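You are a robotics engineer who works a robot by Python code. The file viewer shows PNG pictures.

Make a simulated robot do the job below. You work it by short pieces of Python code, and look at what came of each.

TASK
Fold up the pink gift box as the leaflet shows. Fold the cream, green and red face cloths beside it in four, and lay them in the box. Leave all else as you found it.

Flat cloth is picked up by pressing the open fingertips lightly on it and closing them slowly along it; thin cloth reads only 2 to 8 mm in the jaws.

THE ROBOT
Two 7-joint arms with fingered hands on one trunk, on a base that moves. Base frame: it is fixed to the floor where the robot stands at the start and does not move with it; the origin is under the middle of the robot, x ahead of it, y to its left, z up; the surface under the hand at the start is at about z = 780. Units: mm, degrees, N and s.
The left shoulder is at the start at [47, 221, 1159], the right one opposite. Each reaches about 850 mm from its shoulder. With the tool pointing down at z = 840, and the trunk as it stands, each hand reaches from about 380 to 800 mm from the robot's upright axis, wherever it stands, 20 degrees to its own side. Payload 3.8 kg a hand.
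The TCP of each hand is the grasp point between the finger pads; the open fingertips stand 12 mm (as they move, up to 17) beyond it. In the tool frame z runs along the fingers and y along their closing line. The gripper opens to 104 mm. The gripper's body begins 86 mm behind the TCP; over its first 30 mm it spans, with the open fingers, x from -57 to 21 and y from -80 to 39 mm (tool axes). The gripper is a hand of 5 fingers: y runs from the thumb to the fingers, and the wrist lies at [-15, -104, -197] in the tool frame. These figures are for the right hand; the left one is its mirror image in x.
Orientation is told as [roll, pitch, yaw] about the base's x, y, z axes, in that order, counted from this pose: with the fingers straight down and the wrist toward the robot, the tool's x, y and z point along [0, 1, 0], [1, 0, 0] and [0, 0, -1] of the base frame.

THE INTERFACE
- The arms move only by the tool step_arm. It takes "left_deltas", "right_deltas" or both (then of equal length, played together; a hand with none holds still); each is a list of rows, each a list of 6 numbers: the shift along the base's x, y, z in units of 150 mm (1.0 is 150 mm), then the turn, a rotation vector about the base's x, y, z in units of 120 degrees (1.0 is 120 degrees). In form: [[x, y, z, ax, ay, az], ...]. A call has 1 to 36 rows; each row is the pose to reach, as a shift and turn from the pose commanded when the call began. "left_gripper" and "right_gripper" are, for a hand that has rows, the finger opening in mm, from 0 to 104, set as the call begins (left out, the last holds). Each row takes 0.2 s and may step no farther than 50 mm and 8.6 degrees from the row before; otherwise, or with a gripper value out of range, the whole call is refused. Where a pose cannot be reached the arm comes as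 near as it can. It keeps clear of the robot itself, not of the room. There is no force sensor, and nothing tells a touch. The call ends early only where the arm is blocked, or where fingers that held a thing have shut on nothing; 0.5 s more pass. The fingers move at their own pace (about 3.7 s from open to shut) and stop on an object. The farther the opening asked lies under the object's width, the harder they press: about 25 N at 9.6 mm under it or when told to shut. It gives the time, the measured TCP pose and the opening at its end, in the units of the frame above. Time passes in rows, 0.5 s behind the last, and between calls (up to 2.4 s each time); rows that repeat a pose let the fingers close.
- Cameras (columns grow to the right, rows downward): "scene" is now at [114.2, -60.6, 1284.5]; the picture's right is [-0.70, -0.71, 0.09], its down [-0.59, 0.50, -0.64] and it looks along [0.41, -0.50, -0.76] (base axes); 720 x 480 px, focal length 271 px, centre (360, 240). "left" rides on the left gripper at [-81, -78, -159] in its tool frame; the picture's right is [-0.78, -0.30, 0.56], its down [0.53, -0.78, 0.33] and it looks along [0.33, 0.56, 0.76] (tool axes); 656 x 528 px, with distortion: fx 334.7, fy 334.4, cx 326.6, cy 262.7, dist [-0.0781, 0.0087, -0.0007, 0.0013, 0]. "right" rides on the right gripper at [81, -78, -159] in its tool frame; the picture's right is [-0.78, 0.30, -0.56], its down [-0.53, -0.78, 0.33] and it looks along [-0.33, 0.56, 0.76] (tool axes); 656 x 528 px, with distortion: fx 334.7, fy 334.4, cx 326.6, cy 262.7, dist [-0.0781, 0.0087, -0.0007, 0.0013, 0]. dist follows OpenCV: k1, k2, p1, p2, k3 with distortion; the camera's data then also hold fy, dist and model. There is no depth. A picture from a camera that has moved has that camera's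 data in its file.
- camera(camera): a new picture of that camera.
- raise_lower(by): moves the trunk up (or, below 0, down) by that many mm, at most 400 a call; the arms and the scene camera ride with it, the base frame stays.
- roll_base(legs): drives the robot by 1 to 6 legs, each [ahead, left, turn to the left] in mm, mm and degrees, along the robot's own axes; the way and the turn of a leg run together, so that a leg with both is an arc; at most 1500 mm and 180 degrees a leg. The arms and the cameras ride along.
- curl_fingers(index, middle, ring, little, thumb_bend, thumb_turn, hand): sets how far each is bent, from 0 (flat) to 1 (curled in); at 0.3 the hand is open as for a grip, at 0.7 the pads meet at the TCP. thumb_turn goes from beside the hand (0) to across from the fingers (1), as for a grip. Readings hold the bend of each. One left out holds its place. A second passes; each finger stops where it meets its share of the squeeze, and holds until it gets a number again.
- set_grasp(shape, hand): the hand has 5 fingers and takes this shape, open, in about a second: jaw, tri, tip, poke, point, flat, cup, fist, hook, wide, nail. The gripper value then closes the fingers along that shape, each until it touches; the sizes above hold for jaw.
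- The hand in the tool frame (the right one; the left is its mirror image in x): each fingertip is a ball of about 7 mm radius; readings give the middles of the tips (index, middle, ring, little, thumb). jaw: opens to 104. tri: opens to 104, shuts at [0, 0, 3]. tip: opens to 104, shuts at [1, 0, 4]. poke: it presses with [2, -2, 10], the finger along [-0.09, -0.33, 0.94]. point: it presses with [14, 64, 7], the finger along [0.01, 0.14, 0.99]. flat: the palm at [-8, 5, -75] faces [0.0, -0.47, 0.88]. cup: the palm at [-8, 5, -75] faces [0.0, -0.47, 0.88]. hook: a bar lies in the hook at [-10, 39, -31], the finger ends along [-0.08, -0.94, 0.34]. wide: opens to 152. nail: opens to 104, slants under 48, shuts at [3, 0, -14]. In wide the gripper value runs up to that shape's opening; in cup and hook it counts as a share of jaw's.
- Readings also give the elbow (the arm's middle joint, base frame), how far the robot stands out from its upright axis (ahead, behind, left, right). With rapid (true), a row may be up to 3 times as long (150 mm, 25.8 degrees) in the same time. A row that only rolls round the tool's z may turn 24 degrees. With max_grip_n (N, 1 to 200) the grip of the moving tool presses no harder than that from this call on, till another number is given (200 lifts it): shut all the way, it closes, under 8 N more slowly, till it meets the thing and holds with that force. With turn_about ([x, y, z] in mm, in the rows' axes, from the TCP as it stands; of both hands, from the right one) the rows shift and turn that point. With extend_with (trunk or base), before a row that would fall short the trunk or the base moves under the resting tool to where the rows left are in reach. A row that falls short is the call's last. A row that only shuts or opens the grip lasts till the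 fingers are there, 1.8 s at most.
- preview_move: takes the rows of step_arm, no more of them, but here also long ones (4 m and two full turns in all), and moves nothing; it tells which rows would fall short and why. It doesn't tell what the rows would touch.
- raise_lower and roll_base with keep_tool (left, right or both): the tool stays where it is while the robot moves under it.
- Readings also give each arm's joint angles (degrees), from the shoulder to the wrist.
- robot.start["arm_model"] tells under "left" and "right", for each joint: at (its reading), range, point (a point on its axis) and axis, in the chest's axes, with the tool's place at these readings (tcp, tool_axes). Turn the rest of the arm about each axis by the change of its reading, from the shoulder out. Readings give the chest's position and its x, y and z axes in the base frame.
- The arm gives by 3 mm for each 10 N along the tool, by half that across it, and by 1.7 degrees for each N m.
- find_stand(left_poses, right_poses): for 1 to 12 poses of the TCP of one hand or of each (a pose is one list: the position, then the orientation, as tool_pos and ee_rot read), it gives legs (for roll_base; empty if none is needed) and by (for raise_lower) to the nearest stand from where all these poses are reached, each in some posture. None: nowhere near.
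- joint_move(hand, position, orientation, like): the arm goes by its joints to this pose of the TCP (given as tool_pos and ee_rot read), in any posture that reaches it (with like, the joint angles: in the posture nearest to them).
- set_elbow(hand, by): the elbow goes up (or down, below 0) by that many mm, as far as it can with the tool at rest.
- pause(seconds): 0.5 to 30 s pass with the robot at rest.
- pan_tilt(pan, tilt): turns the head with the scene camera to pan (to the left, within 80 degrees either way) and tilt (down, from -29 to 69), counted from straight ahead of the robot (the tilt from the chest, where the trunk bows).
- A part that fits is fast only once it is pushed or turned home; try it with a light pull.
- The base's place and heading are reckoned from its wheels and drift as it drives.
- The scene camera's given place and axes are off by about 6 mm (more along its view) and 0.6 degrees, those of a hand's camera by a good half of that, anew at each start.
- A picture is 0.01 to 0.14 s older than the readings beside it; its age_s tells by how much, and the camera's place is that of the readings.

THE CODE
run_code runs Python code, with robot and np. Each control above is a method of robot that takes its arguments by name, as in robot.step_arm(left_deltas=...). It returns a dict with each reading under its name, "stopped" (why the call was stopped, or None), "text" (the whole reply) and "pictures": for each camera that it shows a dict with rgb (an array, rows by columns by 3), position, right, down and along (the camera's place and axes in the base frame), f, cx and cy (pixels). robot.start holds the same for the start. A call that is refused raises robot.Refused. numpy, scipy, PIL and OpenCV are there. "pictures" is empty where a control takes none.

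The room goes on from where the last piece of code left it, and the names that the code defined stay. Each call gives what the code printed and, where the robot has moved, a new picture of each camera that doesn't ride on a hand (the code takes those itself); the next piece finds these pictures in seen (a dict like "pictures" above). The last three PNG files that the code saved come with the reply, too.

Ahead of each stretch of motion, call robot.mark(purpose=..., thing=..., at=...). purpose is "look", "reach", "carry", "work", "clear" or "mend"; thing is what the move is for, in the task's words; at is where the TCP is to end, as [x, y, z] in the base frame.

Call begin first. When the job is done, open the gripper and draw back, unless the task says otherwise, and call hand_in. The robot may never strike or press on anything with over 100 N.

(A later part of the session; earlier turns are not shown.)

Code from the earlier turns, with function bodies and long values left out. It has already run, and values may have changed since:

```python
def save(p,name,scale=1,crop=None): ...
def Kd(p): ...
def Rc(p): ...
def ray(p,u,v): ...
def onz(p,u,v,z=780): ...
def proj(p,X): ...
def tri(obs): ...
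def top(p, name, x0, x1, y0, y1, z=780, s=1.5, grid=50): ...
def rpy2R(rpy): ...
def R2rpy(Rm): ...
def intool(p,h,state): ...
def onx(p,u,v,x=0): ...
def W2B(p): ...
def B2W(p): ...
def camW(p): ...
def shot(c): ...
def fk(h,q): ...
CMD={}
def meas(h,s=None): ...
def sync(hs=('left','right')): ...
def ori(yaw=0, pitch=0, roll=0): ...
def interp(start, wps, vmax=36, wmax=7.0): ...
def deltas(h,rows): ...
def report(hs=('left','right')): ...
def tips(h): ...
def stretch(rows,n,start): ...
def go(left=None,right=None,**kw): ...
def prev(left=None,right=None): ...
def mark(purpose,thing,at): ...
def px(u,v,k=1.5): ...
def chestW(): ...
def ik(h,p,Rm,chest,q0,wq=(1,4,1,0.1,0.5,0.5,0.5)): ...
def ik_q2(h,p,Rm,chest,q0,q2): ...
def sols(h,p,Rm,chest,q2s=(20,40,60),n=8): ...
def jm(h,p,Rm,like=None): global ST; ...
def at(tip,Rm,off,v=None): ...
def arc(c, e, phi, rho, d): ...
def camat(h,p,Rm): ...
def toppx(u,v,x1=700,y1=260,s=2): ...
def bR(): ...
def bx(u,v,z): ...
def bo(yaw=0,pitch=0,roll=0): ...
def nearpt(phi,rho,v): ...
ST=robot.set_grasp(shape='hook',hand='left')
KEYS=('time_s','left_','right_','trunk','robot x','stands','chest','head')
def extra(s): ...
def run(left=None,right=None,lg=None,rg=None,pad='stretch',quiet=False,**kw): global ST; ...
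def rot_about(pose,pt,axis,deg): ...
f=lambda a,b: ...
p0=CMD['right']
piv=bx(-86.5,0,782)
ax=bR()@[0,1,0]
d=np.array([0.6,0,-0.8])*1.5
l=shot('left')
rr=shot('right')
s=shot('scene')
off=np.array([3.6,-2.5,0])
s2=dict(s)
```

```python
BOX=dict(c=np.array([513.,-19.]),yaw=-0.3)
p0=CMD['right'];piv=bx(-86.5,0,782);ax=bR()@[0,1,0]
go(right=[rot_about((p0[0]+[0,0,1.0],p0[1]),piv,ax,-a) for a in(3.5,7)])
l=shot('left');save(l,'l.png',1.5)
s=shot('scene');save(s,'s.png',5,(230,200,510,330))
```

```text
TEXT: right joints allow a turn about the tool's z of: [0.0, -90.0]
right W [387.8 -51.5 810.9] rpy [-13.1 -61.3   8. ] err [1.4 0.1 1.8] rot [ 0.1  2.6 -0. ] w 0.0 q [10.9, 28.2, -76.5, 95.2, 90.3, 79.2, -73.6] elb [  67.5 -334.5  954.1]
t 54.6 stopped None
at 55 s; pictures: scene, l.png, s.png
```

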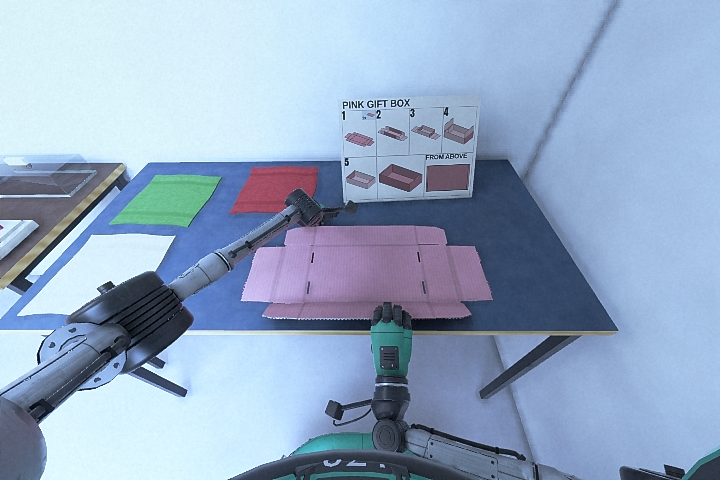

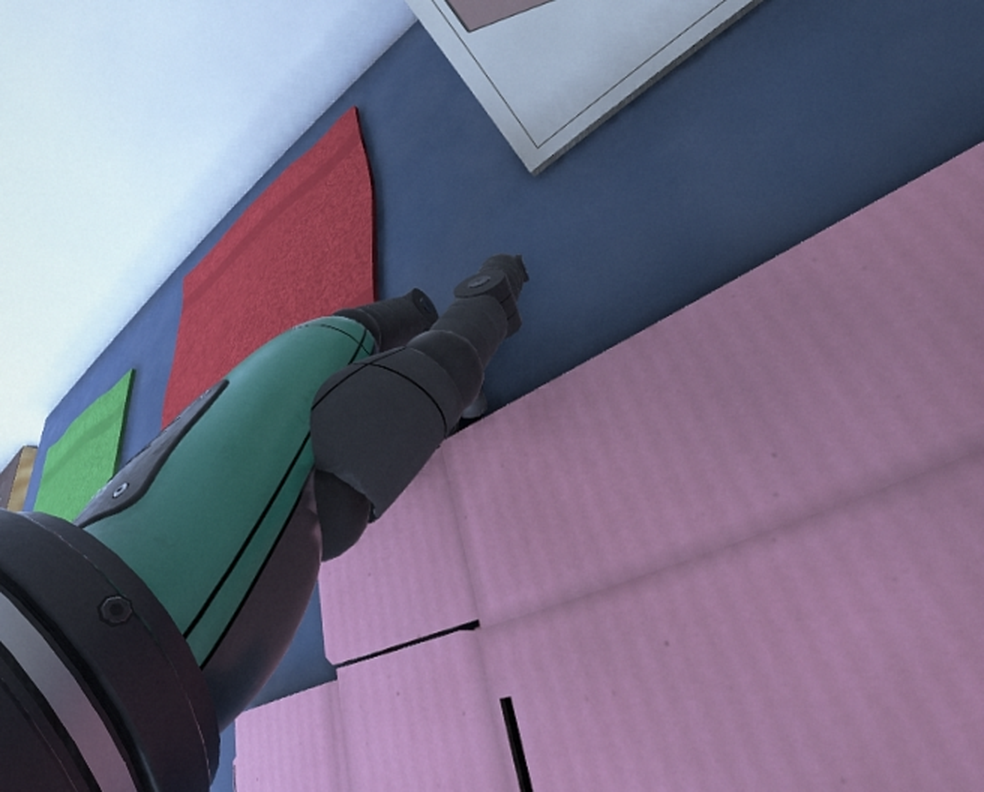

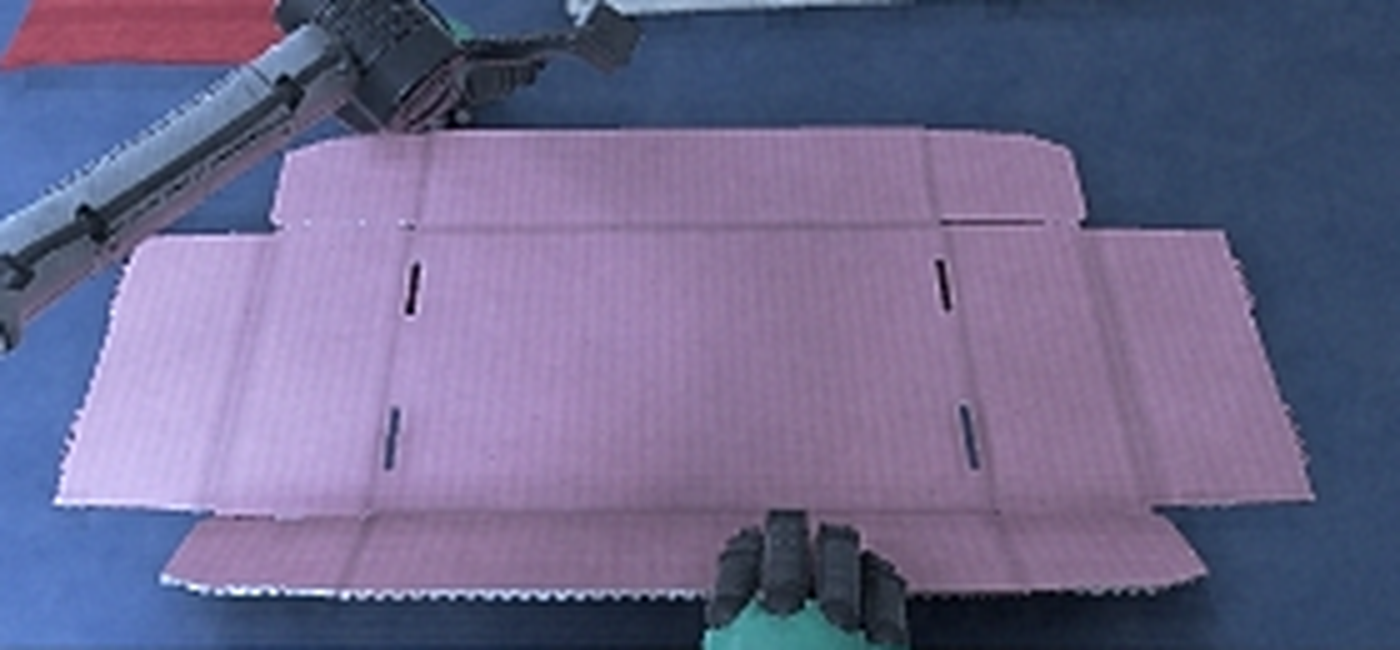

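```python
mark('mend','pink gift box: far long wall',CMD['left'][0]+[10,0,0])
go(left=[(CMD['left'][0]+[11,0,0],None,6)],right=[rot_about(CMD['right'],piv,ax,4)])
l=shot('left');save(l,'l.png',1.5)
s=shot('scene');save(s,'s.png',5,(230,200,510,330))
```

```text
TEXT: left joints allow a turn about the tool's z of: [50.0, -40.0]
right joints allow a turn about the tool's z of: [90.0, -90.0]
left W [657.8 109.3 785.2] rpy [0.3 0.2 5.4] err [-0.3  0.9  0.2] rot [ 0.3  0.2 -0.2] w 39.9 q [55.0, 13.4, -58.3, 51.9, 21.4, -53.7, 47.6] elb [ 267.7  262.4 1052. ]
right W [389.1 -51.4 813.3] rpy [-12.5 -57.4   7.4] err [0.7 0.2 1.5] rot [-0.1  2.5 -0.1] w 0.4 q [10.4, 29.3, -75.1, 99.1, 94.5, 76.8, -77.6] elb [  65.1 -339.2  956.1]
t 55.5 stopped None
at 55 s; pictures: scene, l.png, s.png
```

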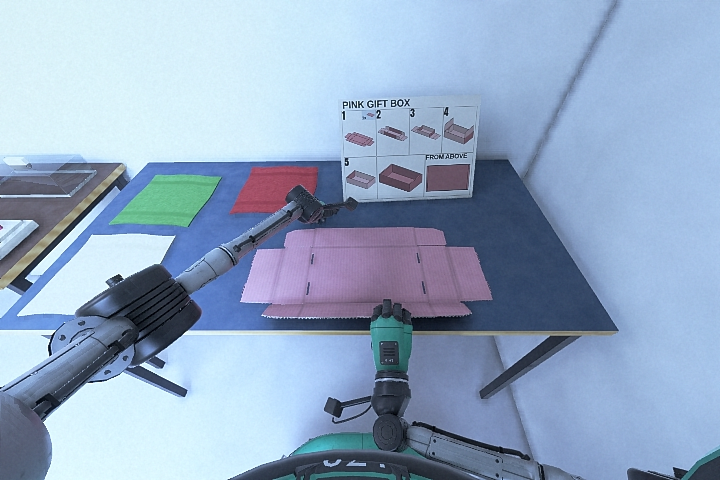

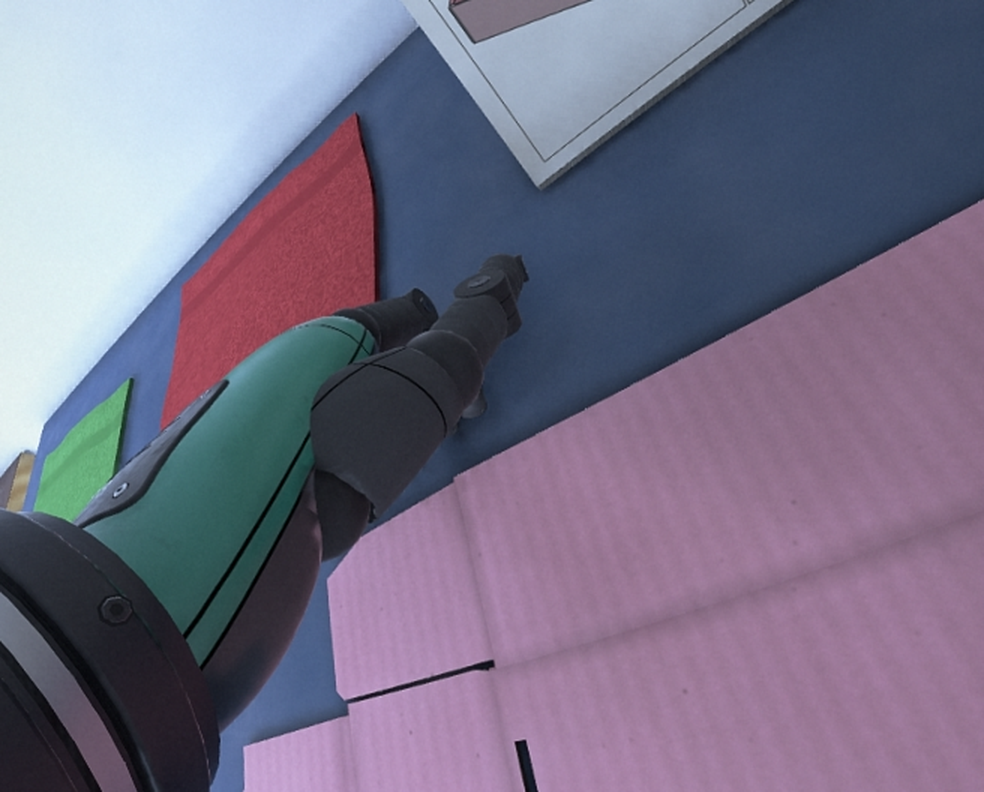

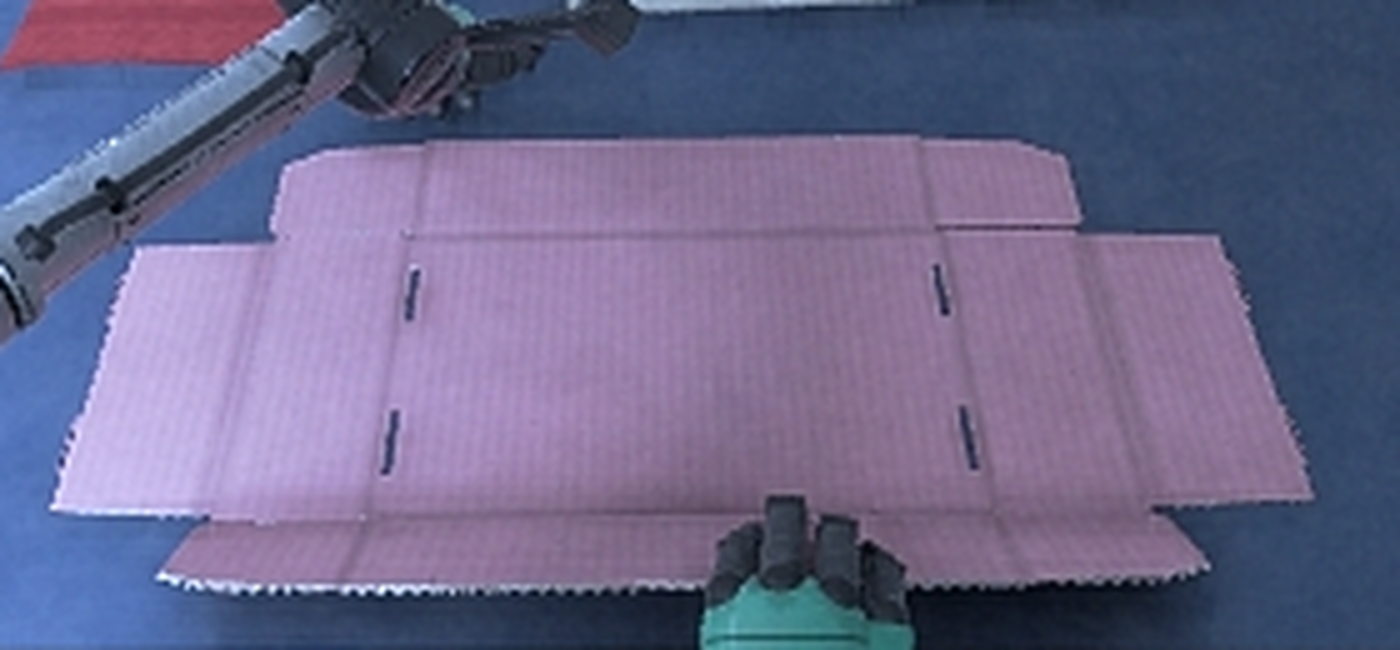

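```python
sync(['right'])
mark('mend','pink gift box: near long wall',nearpt(76,47,-33))
p0=CMD['right'];piv=bx(-88,0,782)
go(left=[((657.5,109,779),None,1.2)],right=[rot_about(p0,piv,ax,a) for a in(5,11,18,25,31,36)])
print(tips('left'),ST['left_bend'])
l=shot('left');save(l,'l.png',1.5)
s=shot('scene');save(s,'s.png',5,(230,200,510,330))
```

```text
TEXT: left joints allow a turn about the tool's z of: [50.0, -40.0]
right joints allow a turn about the tool's z of: [90.0, -20.0]
left W [657.5 109.5 779.6] rpy [0.4 0.  5.5] err [-0.   0.5  0.6] rot [ 0.4  0.  -0.1] w 39.9 q [54.8, 12.9, -58.3, 50.8, 21.0, -52.6, 47.7] elb [ 266.3  259.9 1051.2]
right W [414.9 -51.9 828.1] rpy [ -7.5 -21.5   4.1] err [ 0.6 -0.4 -0.2] rot [ 0.1  0.1 -0. ] w 0.7 q [15.4, 30.0, -60.8, 118.2, 149.2, 74.5, -115.6] elb [  94.3 -345.8  965.1]
t 57.3 stopped None
[[691.1 104.5 795.4]
 [693.5 122.7 789.7]
 [685.3 140.4 795.7]
 [674.2 158.5 809.6]
 [710.3  64.9 821.4]] [0.59, 0.53, 0.58, 0.67, 0.78, 0.13]
at 57 s; pictures: scene, l.png, s.png
```

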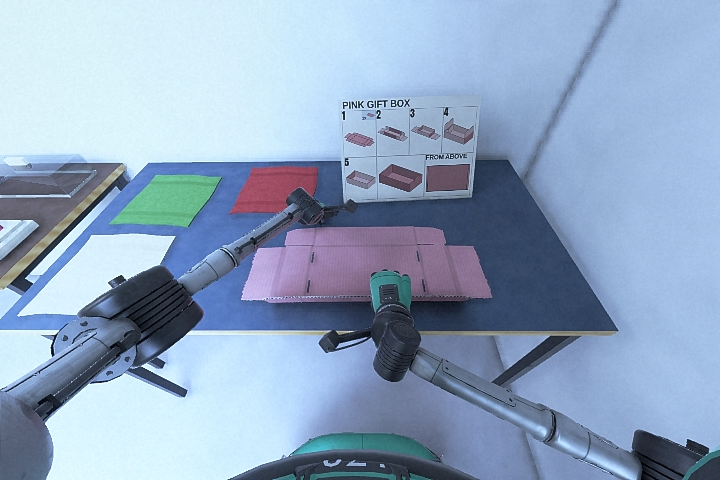

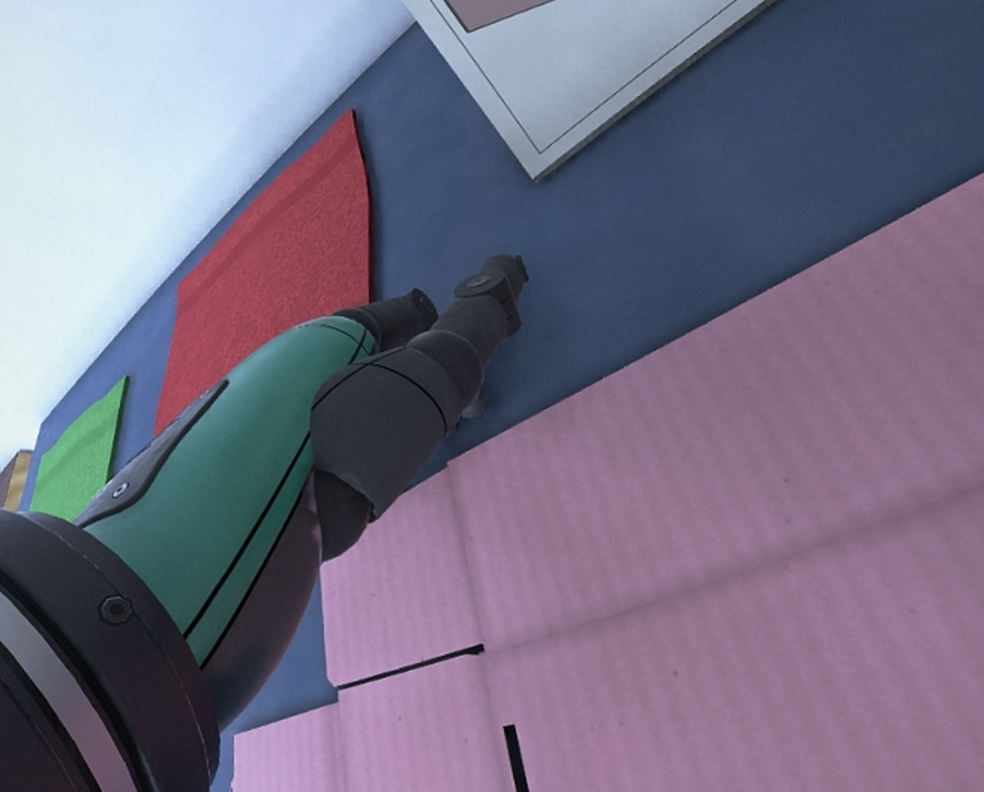

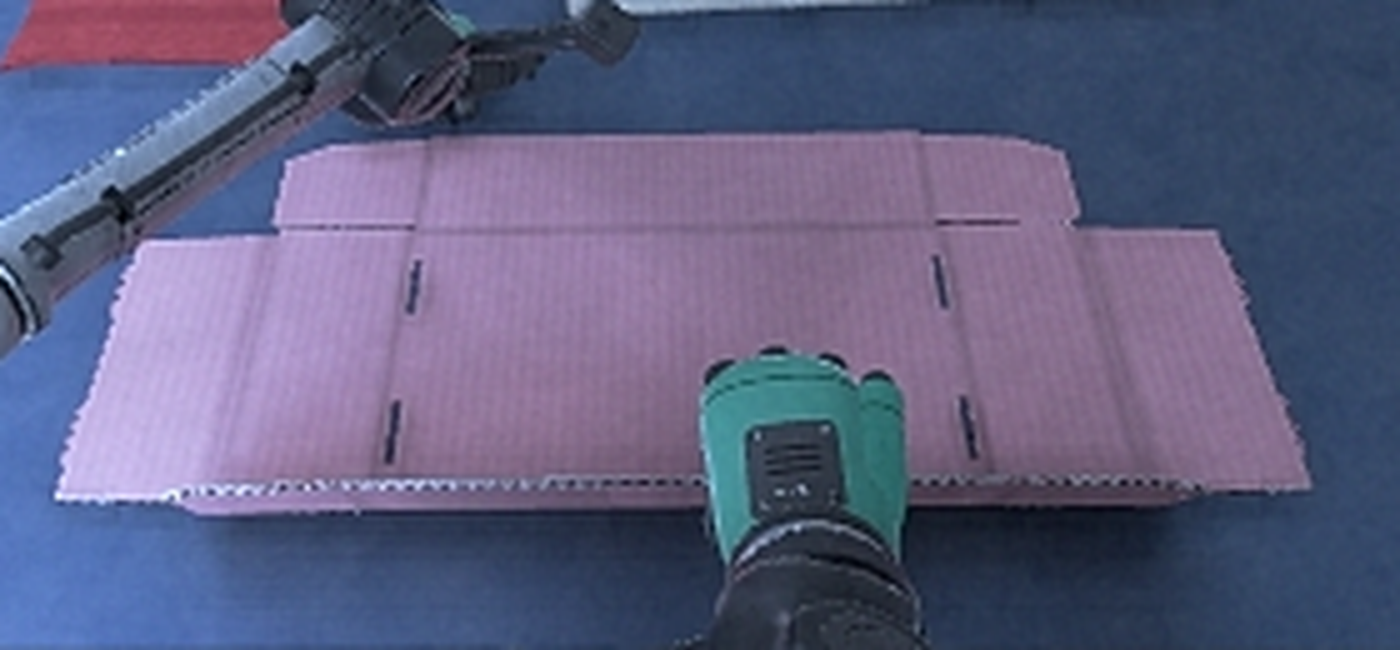

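```python
BOX=dict(c=np.array([514.,-19.]),yaw=0.3)
mark('reach','pink gift box: base',bx(-28,-48,770))
p0=CMD['right']
go(right=[(p0[0],p0[1]),(p0[0],p0[1]),(p0[0],p0[1]),(p0[0]+[-8,0,40],p0[1],20),(p0[0]+[0,-5,72],p0[1],20)],rg=30)
ch=chestW();q0=np.array(ST['right_joint angles'])
tgt,Rm=bx(-28,-48,885),bo(90,0)
q,e,el=ik_q2('right',tgt,Rm,ch,np.array([60,30,-78,72,100,-57,-68.]),38);print(q,e,el)
for t in np.linspace(0,1,9):
    a,b,pts=fk('right',q0+(q-q0)*t);Rr=ch[1]@b;pp=ch[0]+ch[1]@a
    print('   ',pp,'thumb',pp+Rr@[0,-22,12],'idx',pp+Rr@[-20,22,12],'cam',pp+Rr@[81,-78,-159],'elb',ch[0]+ch[1]@pts[3])
s=shot('scene');save(s,'s.png',5,(230,200,510,330))
```

```text
TEXT: right joints allow a turn about the tool's z of: [80.0, -10.0]
right W [415.2 -56.9 900.4] rpy [ -7.4 -21.5   4. ] err [ 0.8 -0.4  0.1] rot [ 0.2  0.1 -0.1] w 29.5 q [18.3, 30.3, -57.0, 128.6, 155.6, 83.2, -123.7] elb [ 108.5 -347.5  970. ]
t 60.5 stopped None
[ 66.5  38.  -74.7  85.2  98.3 -61.7 -54.3] 5.067716534544828e-12 [ 249.8 -380.8 1115.5]
    [415.3 -57.5 901.3] thumb [399.4 -60.2 882.2] idx [440.6 -77.2 900.7] cam [ 281.9   34.3 1009.5] elb [ 107.9 -348.2  970.2]
    [472.9 -16.8 944.4] thumb [463.1 -19.  921.4] idx [500.3 -32.8 949. ] cam [ 302.9   41.5 1019.3] elb [ 132.4 -352.3  981.5]
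    [503.3  26.7 984.5] thumb [499.1  24.7 959.9] idx [532.   16.3 994.3] cam [ 313.1   41.9 1023.4] elb [ 155.3 -356.4  995.3]
    [ 509.9   66.9 1007.9] thumb [509.8  64.6 983. ] idx [ 538.7   63.9 1021.7] cam [ 318.6   32.5 1019.7] elb [ 176.5 -360.5 1011.2]
    [ 501.7   94.6 1006.7] thumb [504.   90.7 982.1] idx [ 529.2  100.3 1022.2] cam [ 325.7   11.2 1011.1] elb [ 195.8 -364.6 1029.1]
    [489.3  99.7 981.9] thumb [492.7  92.8 958. ] idx [514.5 114.  995.5] cam [ 338.4  -21.4 1003.9] elb [ 212.8 -368.7 1048.7]
    [481.5  74.6 943. ] thumb [484.8  63.1 921. ] idx [504.2  95.8 950.7] cam [ 357.4  -62.2 1004.9] elb [ 227.6 -372.7 1069.9]
    [481.4  17.3 905.4] thumb [483.7   0.3 887.1] idx [502.3  41.6 903.9] cam [ 380.8 -105.5 1018.2] elb [ 240.  -376.8 1092.2]
    [486.3 -67.2 885. ] thumb [486.4 -89.2 873. ] idx [506.2 -45.1 873. ] cam [ 405.7 -145.6 1044. ] elb [ 249.8 -380.8 1115.5]
at 61 s; pictures: scene, s.png
```

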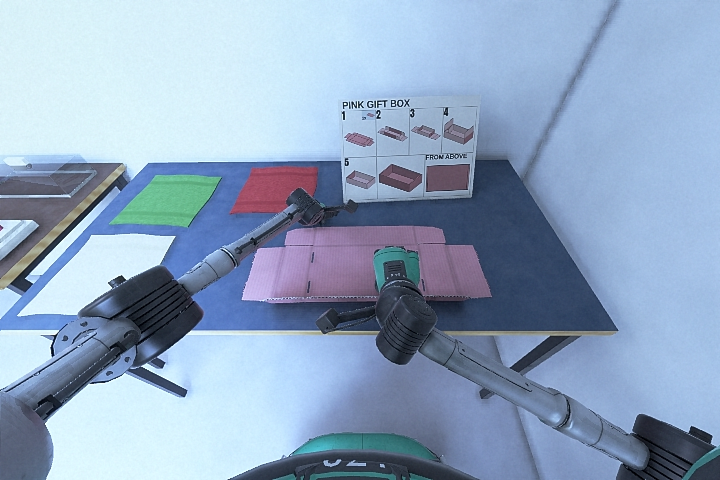

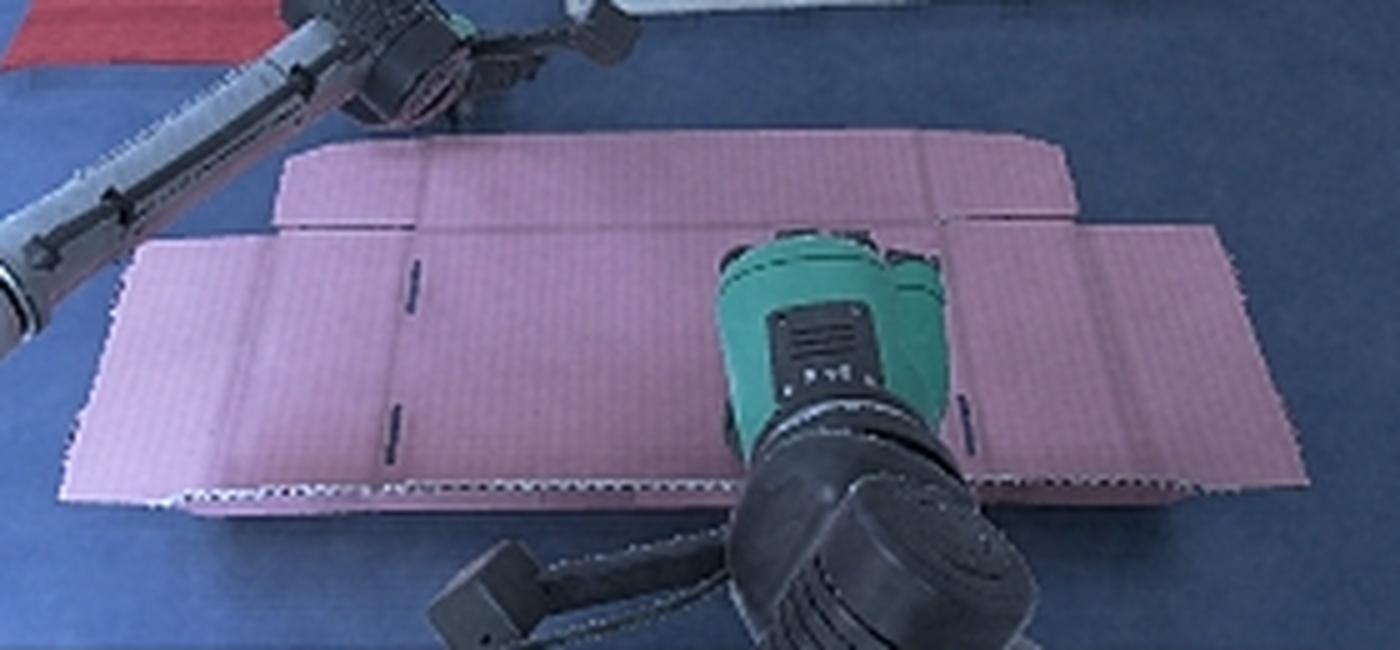

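```python
for yw,pt in [(45,-10),(50,-25),(55,-35),(60,-45),(60,-55)]:
    w=[((450,-70,905),ori(yw,pt)),((480,-70,900),ori(85,pt*0.6)),(bx(-28,-48,870),bo(90,0))]
    rows=interp(CMD['right'],w)
    print(yw,pt,len(rows),robot.preview_move(right_deltas=deltas('right',rows))['text'][:400].replace('\n',' | '))
```

```text
45 -10 15 right hand would fall short: row 3, 4, 5, 6, 7, 8, 9, 10, 11, 12, 13, 14, 15 (row 3: joint 5, 7 at its end (1 is at the shoulder); short by 6.0 mm and 7.0 degrees; another posture of the arm reaches the last pose; with extend_with the robot looks for a place from which the rows are in reach) | right fingertips at the last pose, as now bent (base frame): [[444.0, -190.0, 866.0], [460.0, -195.0, 866.0
50 -25 17 right hand would fall short: row 3, 4, 5, 6, 7, 8, 9, 10, 11, 12, 13, 14, 15, 16, 17 (row 3: joint 5 at its end (1 is at the shoulder); short by 5.0 mm and 6.0 degrees; another posture of the arm reaches the last pose; with extend_with the robot looks for a place from which the rows are in reach) | right fingertips at the last pose, as now bent (base frame): [[444.0, -190.0, 866.0], [460.0, -195.0, 
55 -35 18 right hand would fall short: row 3, 4, 5, 6, 7, 8, 9, 10, 11, 12, 13, 14, 15, 16, 17, 18 (row 3: joint 5 at its end (1 is at the shoulder); short by 3.0 mm and 5.0 degrees; another posture of the arm reaches the last pose; with extend_with the robot looks for a place from which the rows are in reach) | right fingertips at the last pose, as now bent (base frame): [[444.0, -190.0, 866.0], [460.0, -195
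60 -45 19 every row is in reach | right fingertips at the last pose, as now bent (base frame): [[444.0, -190.0, 866.0], [460.0, -195.0, 866.0], [476.0, -199.0, 870.0], [491.0, -202.0, 882.0], [435.0, -236.0, 867.0]]
60 -55 20 every row is in reach | right fingertips at the last pose, as now bent (base frame): [[444.0, -190.0, 866.0], [460.0, -195.0, 866.0], [476.0, -199.0, 870.0], [491.0, -202.0, 882.0], [435.0, -236.0, 867.0]]
at 61 s; pictures: scene
```

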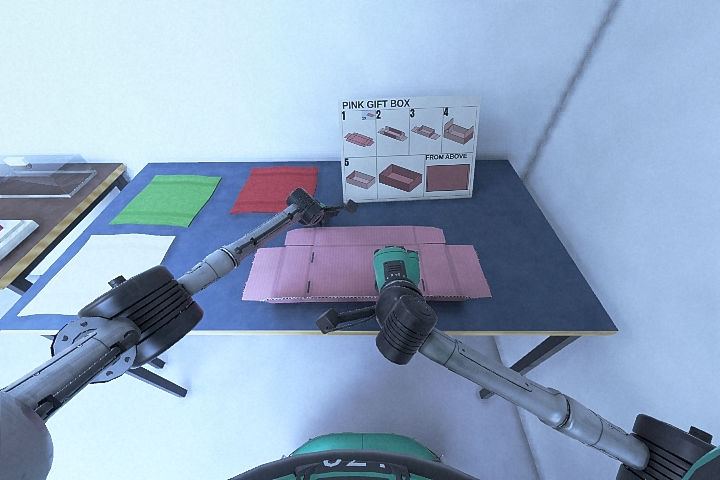

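```python
def extra(s): return '\n'.join(x for x in s['text'].split('\n') if not x.startswith(KEYS) and 'joints allow a turn' not in x)
go(right=[((450,-70,905),ori(60,-45)),((480,-70,895),ori(85,-27)),(bx(-28,-48,825),bo(90,0))],rg=104)
def curl(h,**k):
    global ST
    ST=robot.curl_fingers(hand=h,**k);print(extra(ST),ST[h+'_fingertips'],ST[h+'_bend'])
curl('right',index=0.04,middle=0.04,ring=0.04,little=0.04,thumb_bend=0.0,thumb_turn=1.0)
print(tips('right'))
rr=shot('right');save(rr,'r.png',1.5)
```

```text
right W [487.1 -67.3 825. ] rpy [ 0.1  0.2 90.3] err [ 0.8 -0.2 -0. ] rot [-0.2  0.1 -0. ] w 95.4 q [59.9, 34.5, -73.2, 78.6, 95.3, -59.2, -59.9] elb [ 244.1 -364.9 1086. ]
t 64.9 stopped None
 [[9.1, 65.7, 0.0], [-10.4, 86.5, -6.9], [-30.9, 84.4, -12.8], [-46.7, 58.9, -21.0], [2.2, -78.1, -6.3]] [0.25, 0.14, 0.11, 0.27, 0.0, 0.96]
[[ 477.5   -1.9  825.3]
 [ 496.9   19.   832.2]
 [ 517.4   17.   838. ]
 [ 533.4   -8.4  846.2]
 [ 485.2 -145.7  831.6]]
at 66 s; pictures: scene, r.png
```

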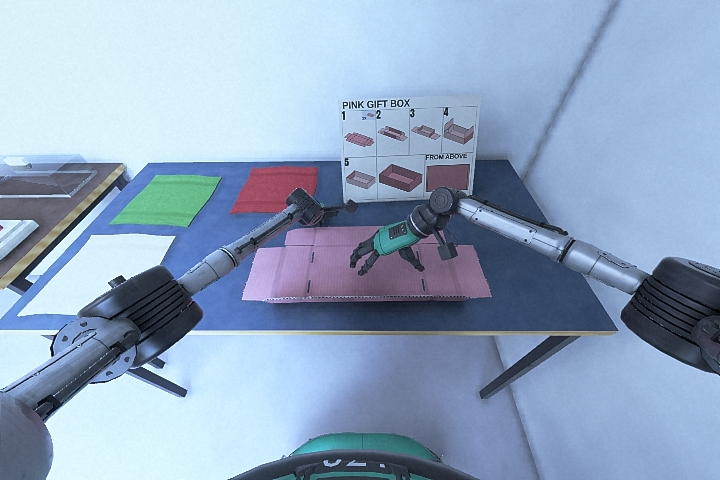

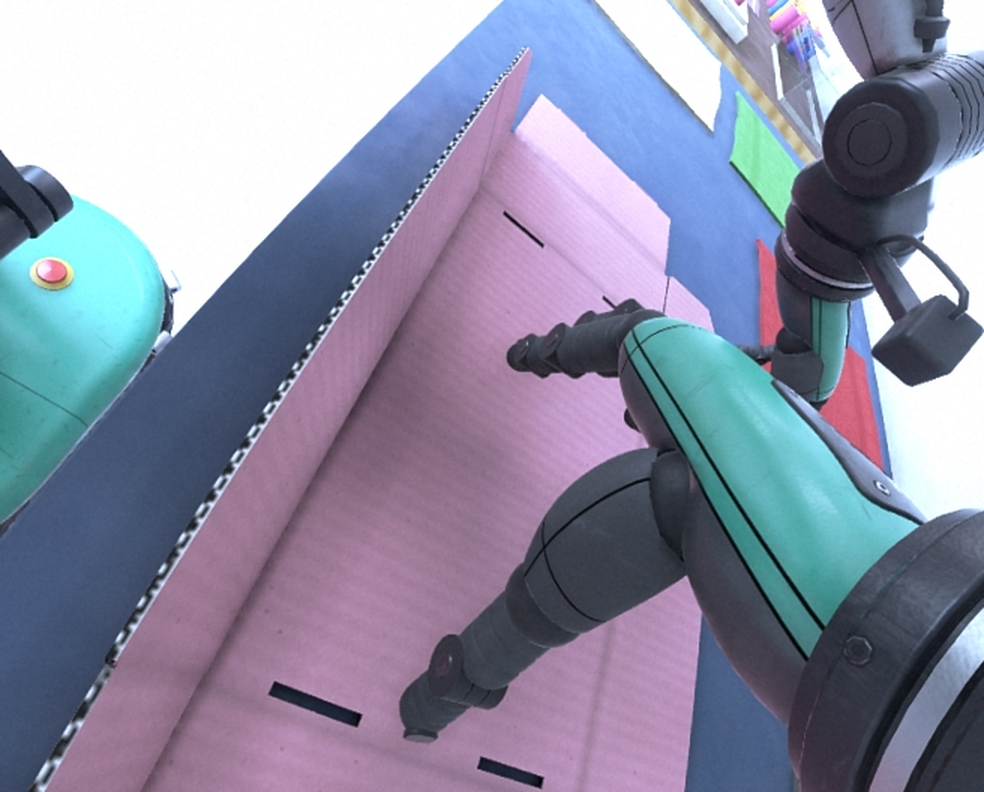

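```python
r_=robot.camera(camera='right');print(list(r_.keys()))
for k in('right_fingertips','right_bend','time_s'): print(r_.get(k))
rr=camW(r_['pictures']['right']);save(rr,'r.png',1.5)
l=shot('left');top(l,'a.png',520,760,-200,320,z=783,s=2.5)
```

```text
['stopped', 'text', 'taken', 'pictures']
None
None
None
at 66 s; pictures: r.png, a.png
```

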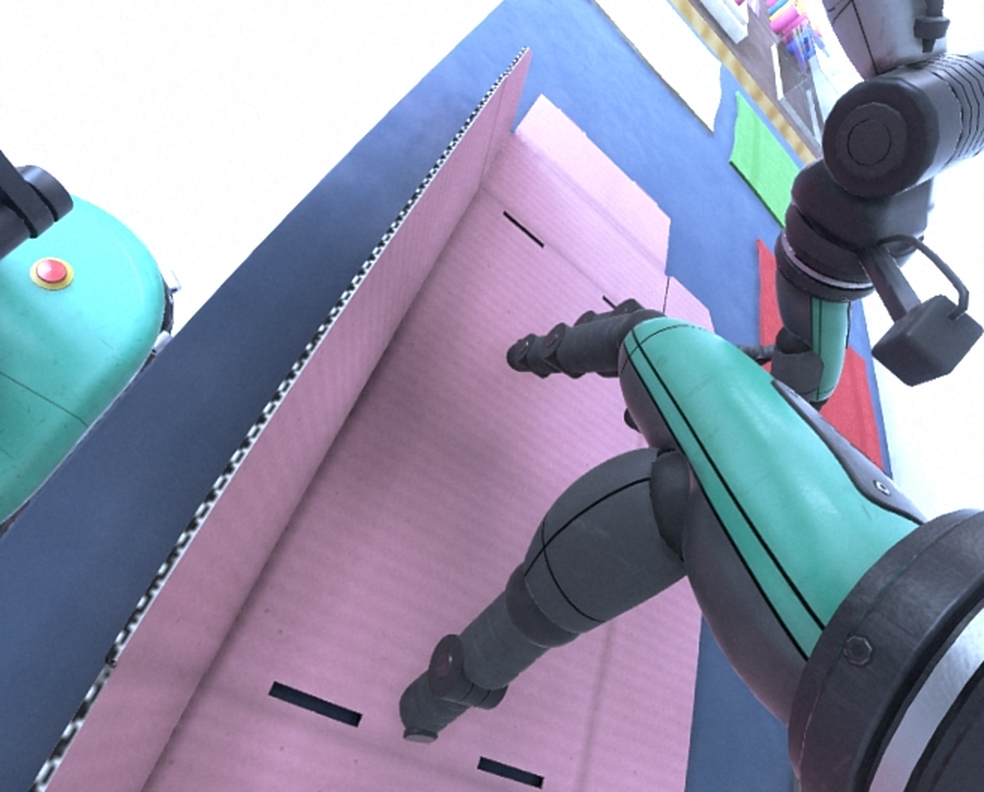

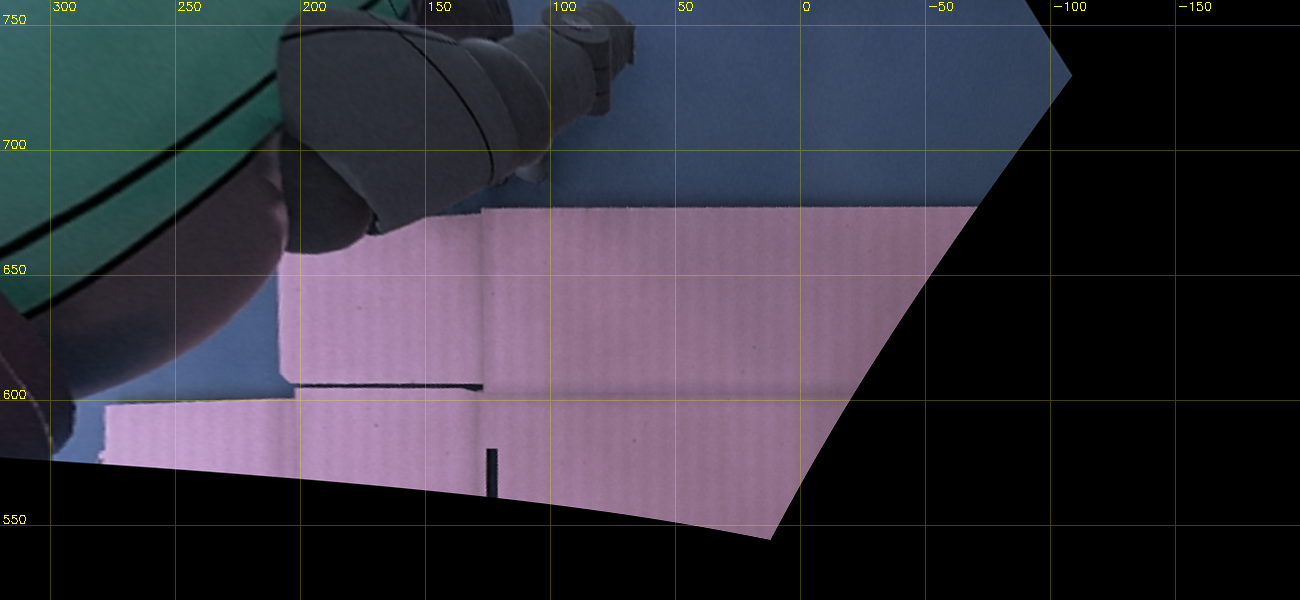

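```python
curl('right',index=0.04,middle=0.04,ring=0.04,little=0.04)
print(tips('right'))
```

```text
[[10.4, 81.7, -10.0], [-12.0, 98.8, -12.6], [-32.2, 93.8, -19.8], [-48.3, 64.7, -25.9], [2.2, -78.1, -6.3]] [0.12, 0.05, 0.04, 0.19, 0.04, 0.96]
[[ 476.    14.3  835.4]
 [ 498.3   31.5  838. ]
 [ 518.5   26.7  845.1]
 [ 534.8   -2.4  851.2]
 [ 485.  -145.4  831.7]]
at 68 s; pictures: scene
```

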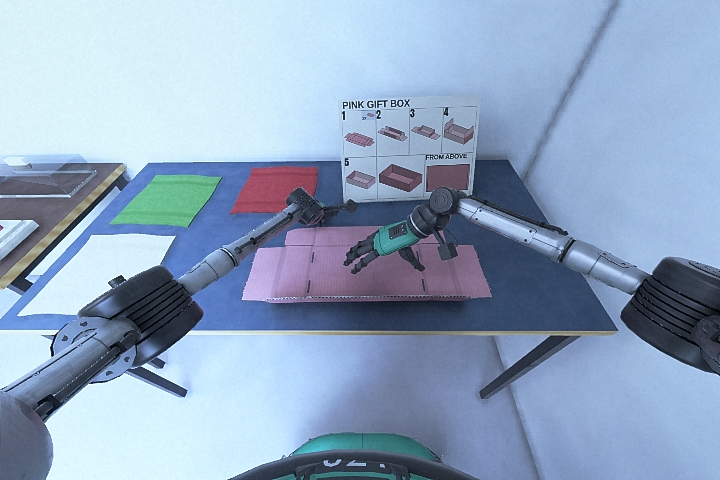

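```python
BOX=dict(c=np.array([516.5,-19.5]),yaw=0.5)
Rh=bo(90,2,8)
go(right=[(bx(-32,-48,795),Rh,12),(bx(-32,-48,775),Rh,7)],left=[((657,86,781),ori(1),8),((655,85,777.3),ori(0),3)])
print(tips('right')[:,2],ST['right_bend']);print(tips('left'))
mark('work','pink gift box: far long wall',(639,85,777))
go(left=[((639,85,777.3),None,4)])
print(tips('left'),ST['left_bend'])
l=shot('left');save(l,'l.png',4,(220,180,480,380));rr=shot('right');save(rr,'r.png',1.5)
```

```text
left W [654.9  85.4 778.6] rpy [ 0.2 -0.4 -0. ] err [-0.1  0.4  1.3] rot [ 0.2 -0.4  0. ] w 39.8 q [54.8, 11.5, -59.0, 50.4, 22.7, -50.3, 43.2] elb [ 267.9  252.  1049.9]
right W [486.1 -67.6 778.4] rpy [ 8.1  2.  90.4] err [1.2 0.2 3.4] rot [-0.   0.1 -0.1] w 156.7 q [59.8, 25.7, -75.4, 61.9, 99.9, -63.9, -65.5] elb [ 259.4 -324.1 1074.1]
t 69.3 stopped None
[796.4 788.  790.2 803.4 789. ] [0.04, 0.04, 0.04, 0.03, 0.02, 0.96]
[[687.7  77.2 794.7]
 [692.5  95.3 790.1]
 [685.3 113.5 794.8]
 [675.9 132.6 808.6]
 [702.9  36.  820.9]]
left W [640.2  86.3 779.7] rpy [ 0.2 -0.5 -0. ] err [1.2 1.3 2.4] rot [ 0.2 -0.5  0. ] w 39.9 q [52.5, 14.6, -59.0, 57.3, 21.2, -52.9, 45.5] elb [ 258.3  268.  1042.1]
t 70.6 stopped None
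[[673.   78.2 795.9]
 [678.3  96.8 789.8]
 [670.6 114.5 796. ]
 [661.2 133.5 809.7]
 [688.1  37.  822. ]] [0.59, 0.51, 0.58, 0.67, 0.78, 0.13]
at 71 s; pictures: scene, l.png, r.png
```

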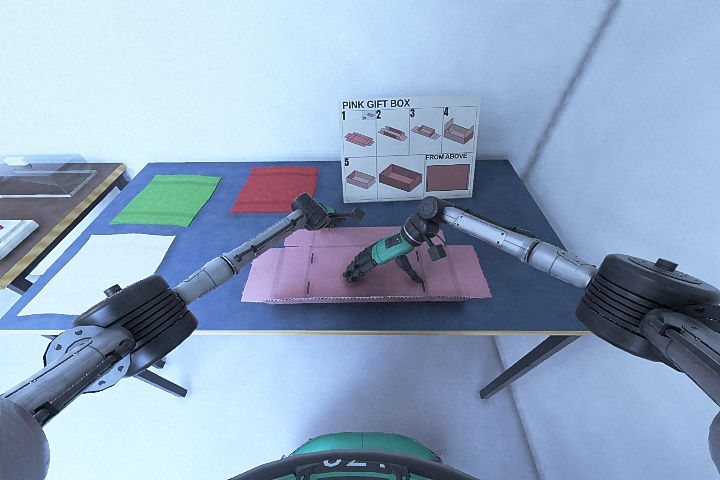

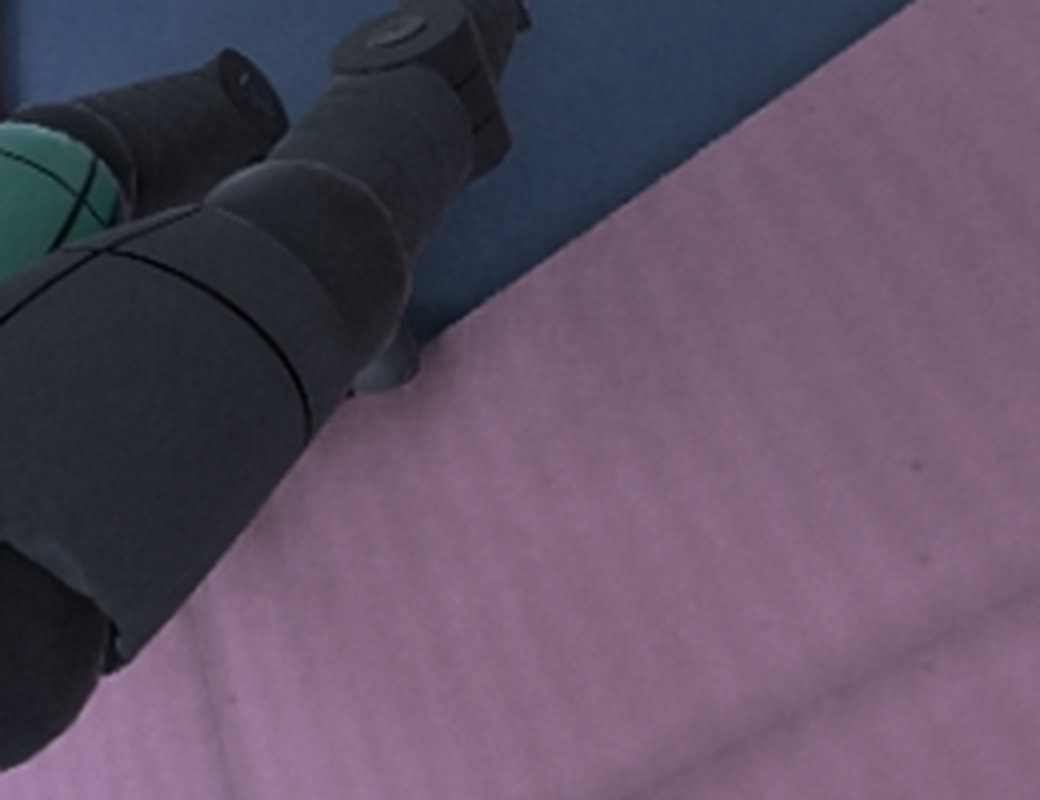

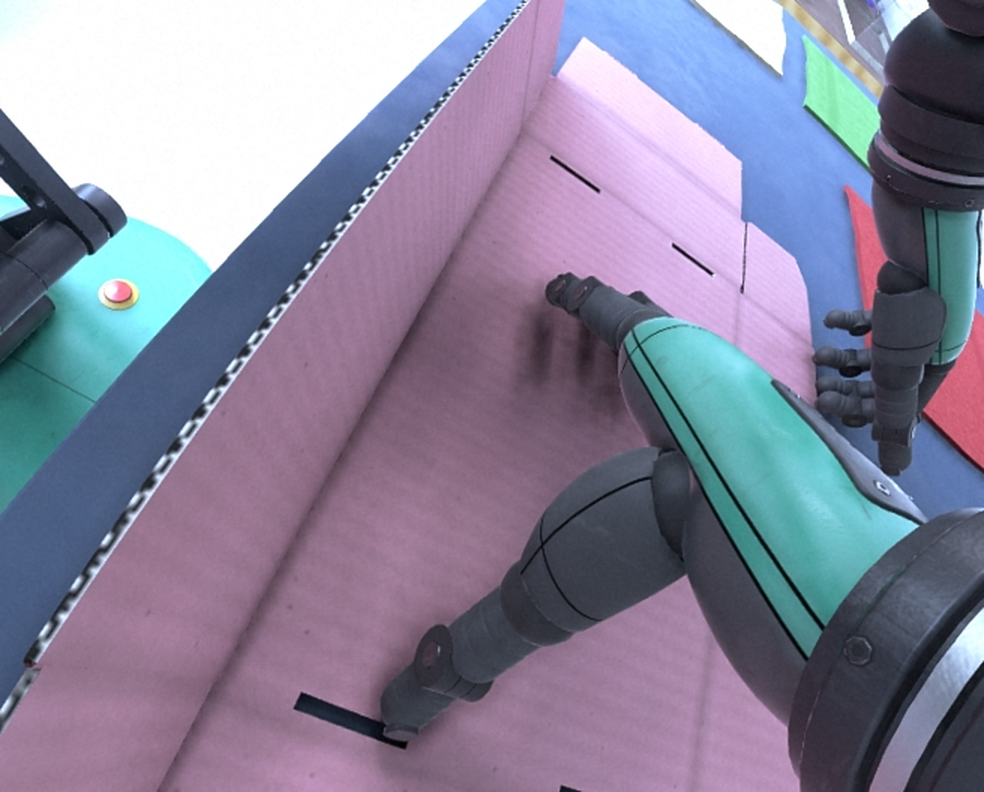

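```python
report()
rr=shot('right');save(rr,'r.png',10,(510,190,620,300))
l=shot('left');top(l,'a.png',560,740,-60,240,z=783,s=4)
```

```text
left W [640.2  86.3 779.7] rpy [ 0.2 -0.5 -0. ] err [1.2 1.3 2.4] rot [ 0.2 -0.5  0. ] w 39.9 q [52.5, 14.6, -59.0, 57.3, 21.2, -52.9, 45.5] elb [ 258.3  268.  1042.1]
right W [486.1 -67.4 777.9] rpy [ 8.1  2.1 90.6] err [1.2 0.3 2.9] rot [-0.1  0.1  0.1] w 156.3 q [59.8, 25.7, -75.5, 61.8, 99.9, -63.9, -65.7] elb [ 259.4 -324.1 1074.1]
t 70.6 stopped None
at 71 s; pictures: r.png, a.png
```

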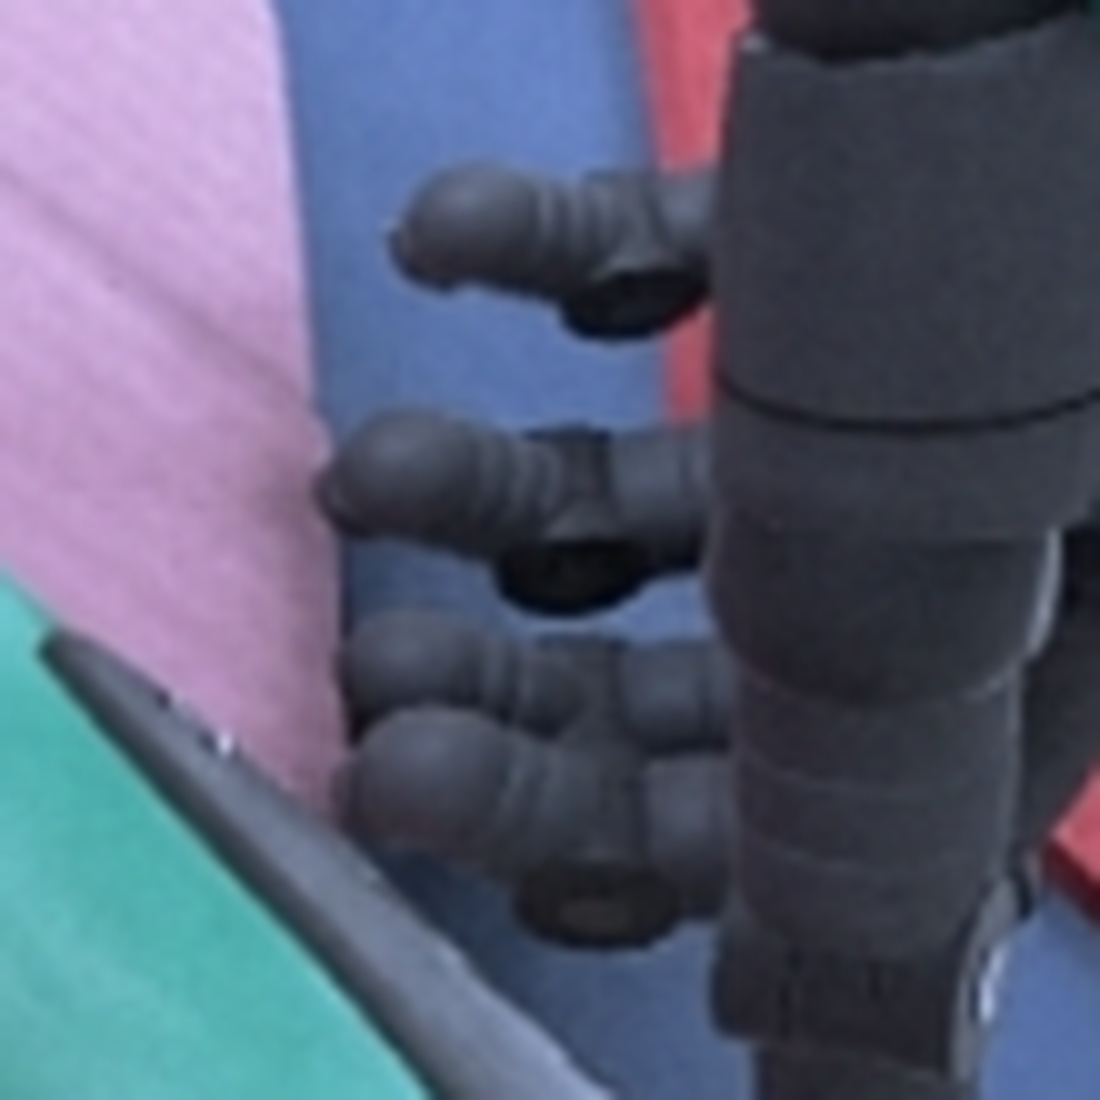

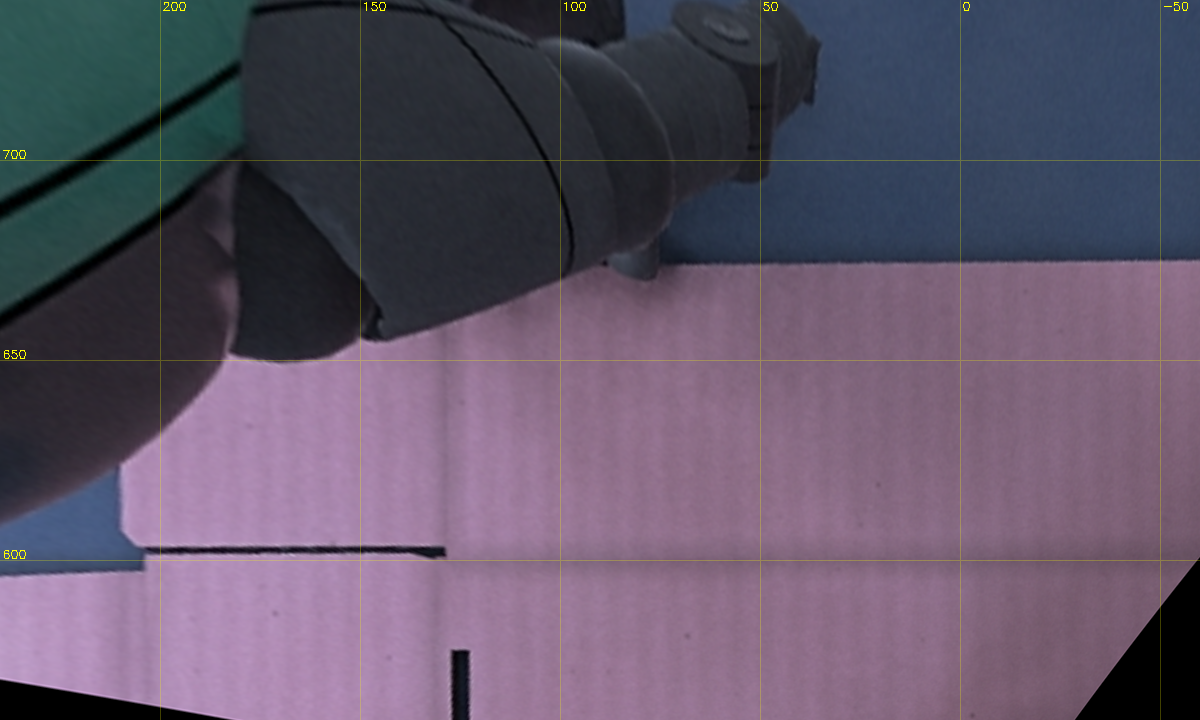

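```python
p0=CMD['left'][0].copy()
def dfar(f): f=np.radians(f);return np.array([-74.5*(1-np.cos(f)),0,74.5*np.sin(f)])
go(left=[(p0+dfar(f)+[-pre,0,dz],None,8) for f,pre,dz in((3,0.3,1),(8,0.8,2),(14,1.2,2),(20,1.6,2),(26,2,2),(32,2.2,2))])
print(tips('left'),ST['left_bend'])
rr=shot('right');save(rr,'r.png',1.5);l=shot('left');save(l,'l.png',1.5)
```

```text
left W [624.4  85.8 818.8] rpy [ 0.2  0.  -0. ] err [-1.1  0.8  0. ] rot [ 0.2  0.  -0. ] w 39.9 q [52.6, 19.6, -58.8, 69.3, 22.8, -60.9, 47.3] elb [ 255.6  293.3 1047.1]
t 72.4 stopped None
[[657.4  77.6 834.7]
 [661.   95.2 828.5]
 [655.  113.9 834.8]
 [645.7 133.  848.7]
 [672.7  36.4 860.7]] [0.59, 0.52, 0.58, 0.67, 0.78, 0.13]
at 72 s; pictures: scene, r.png, l.png
```

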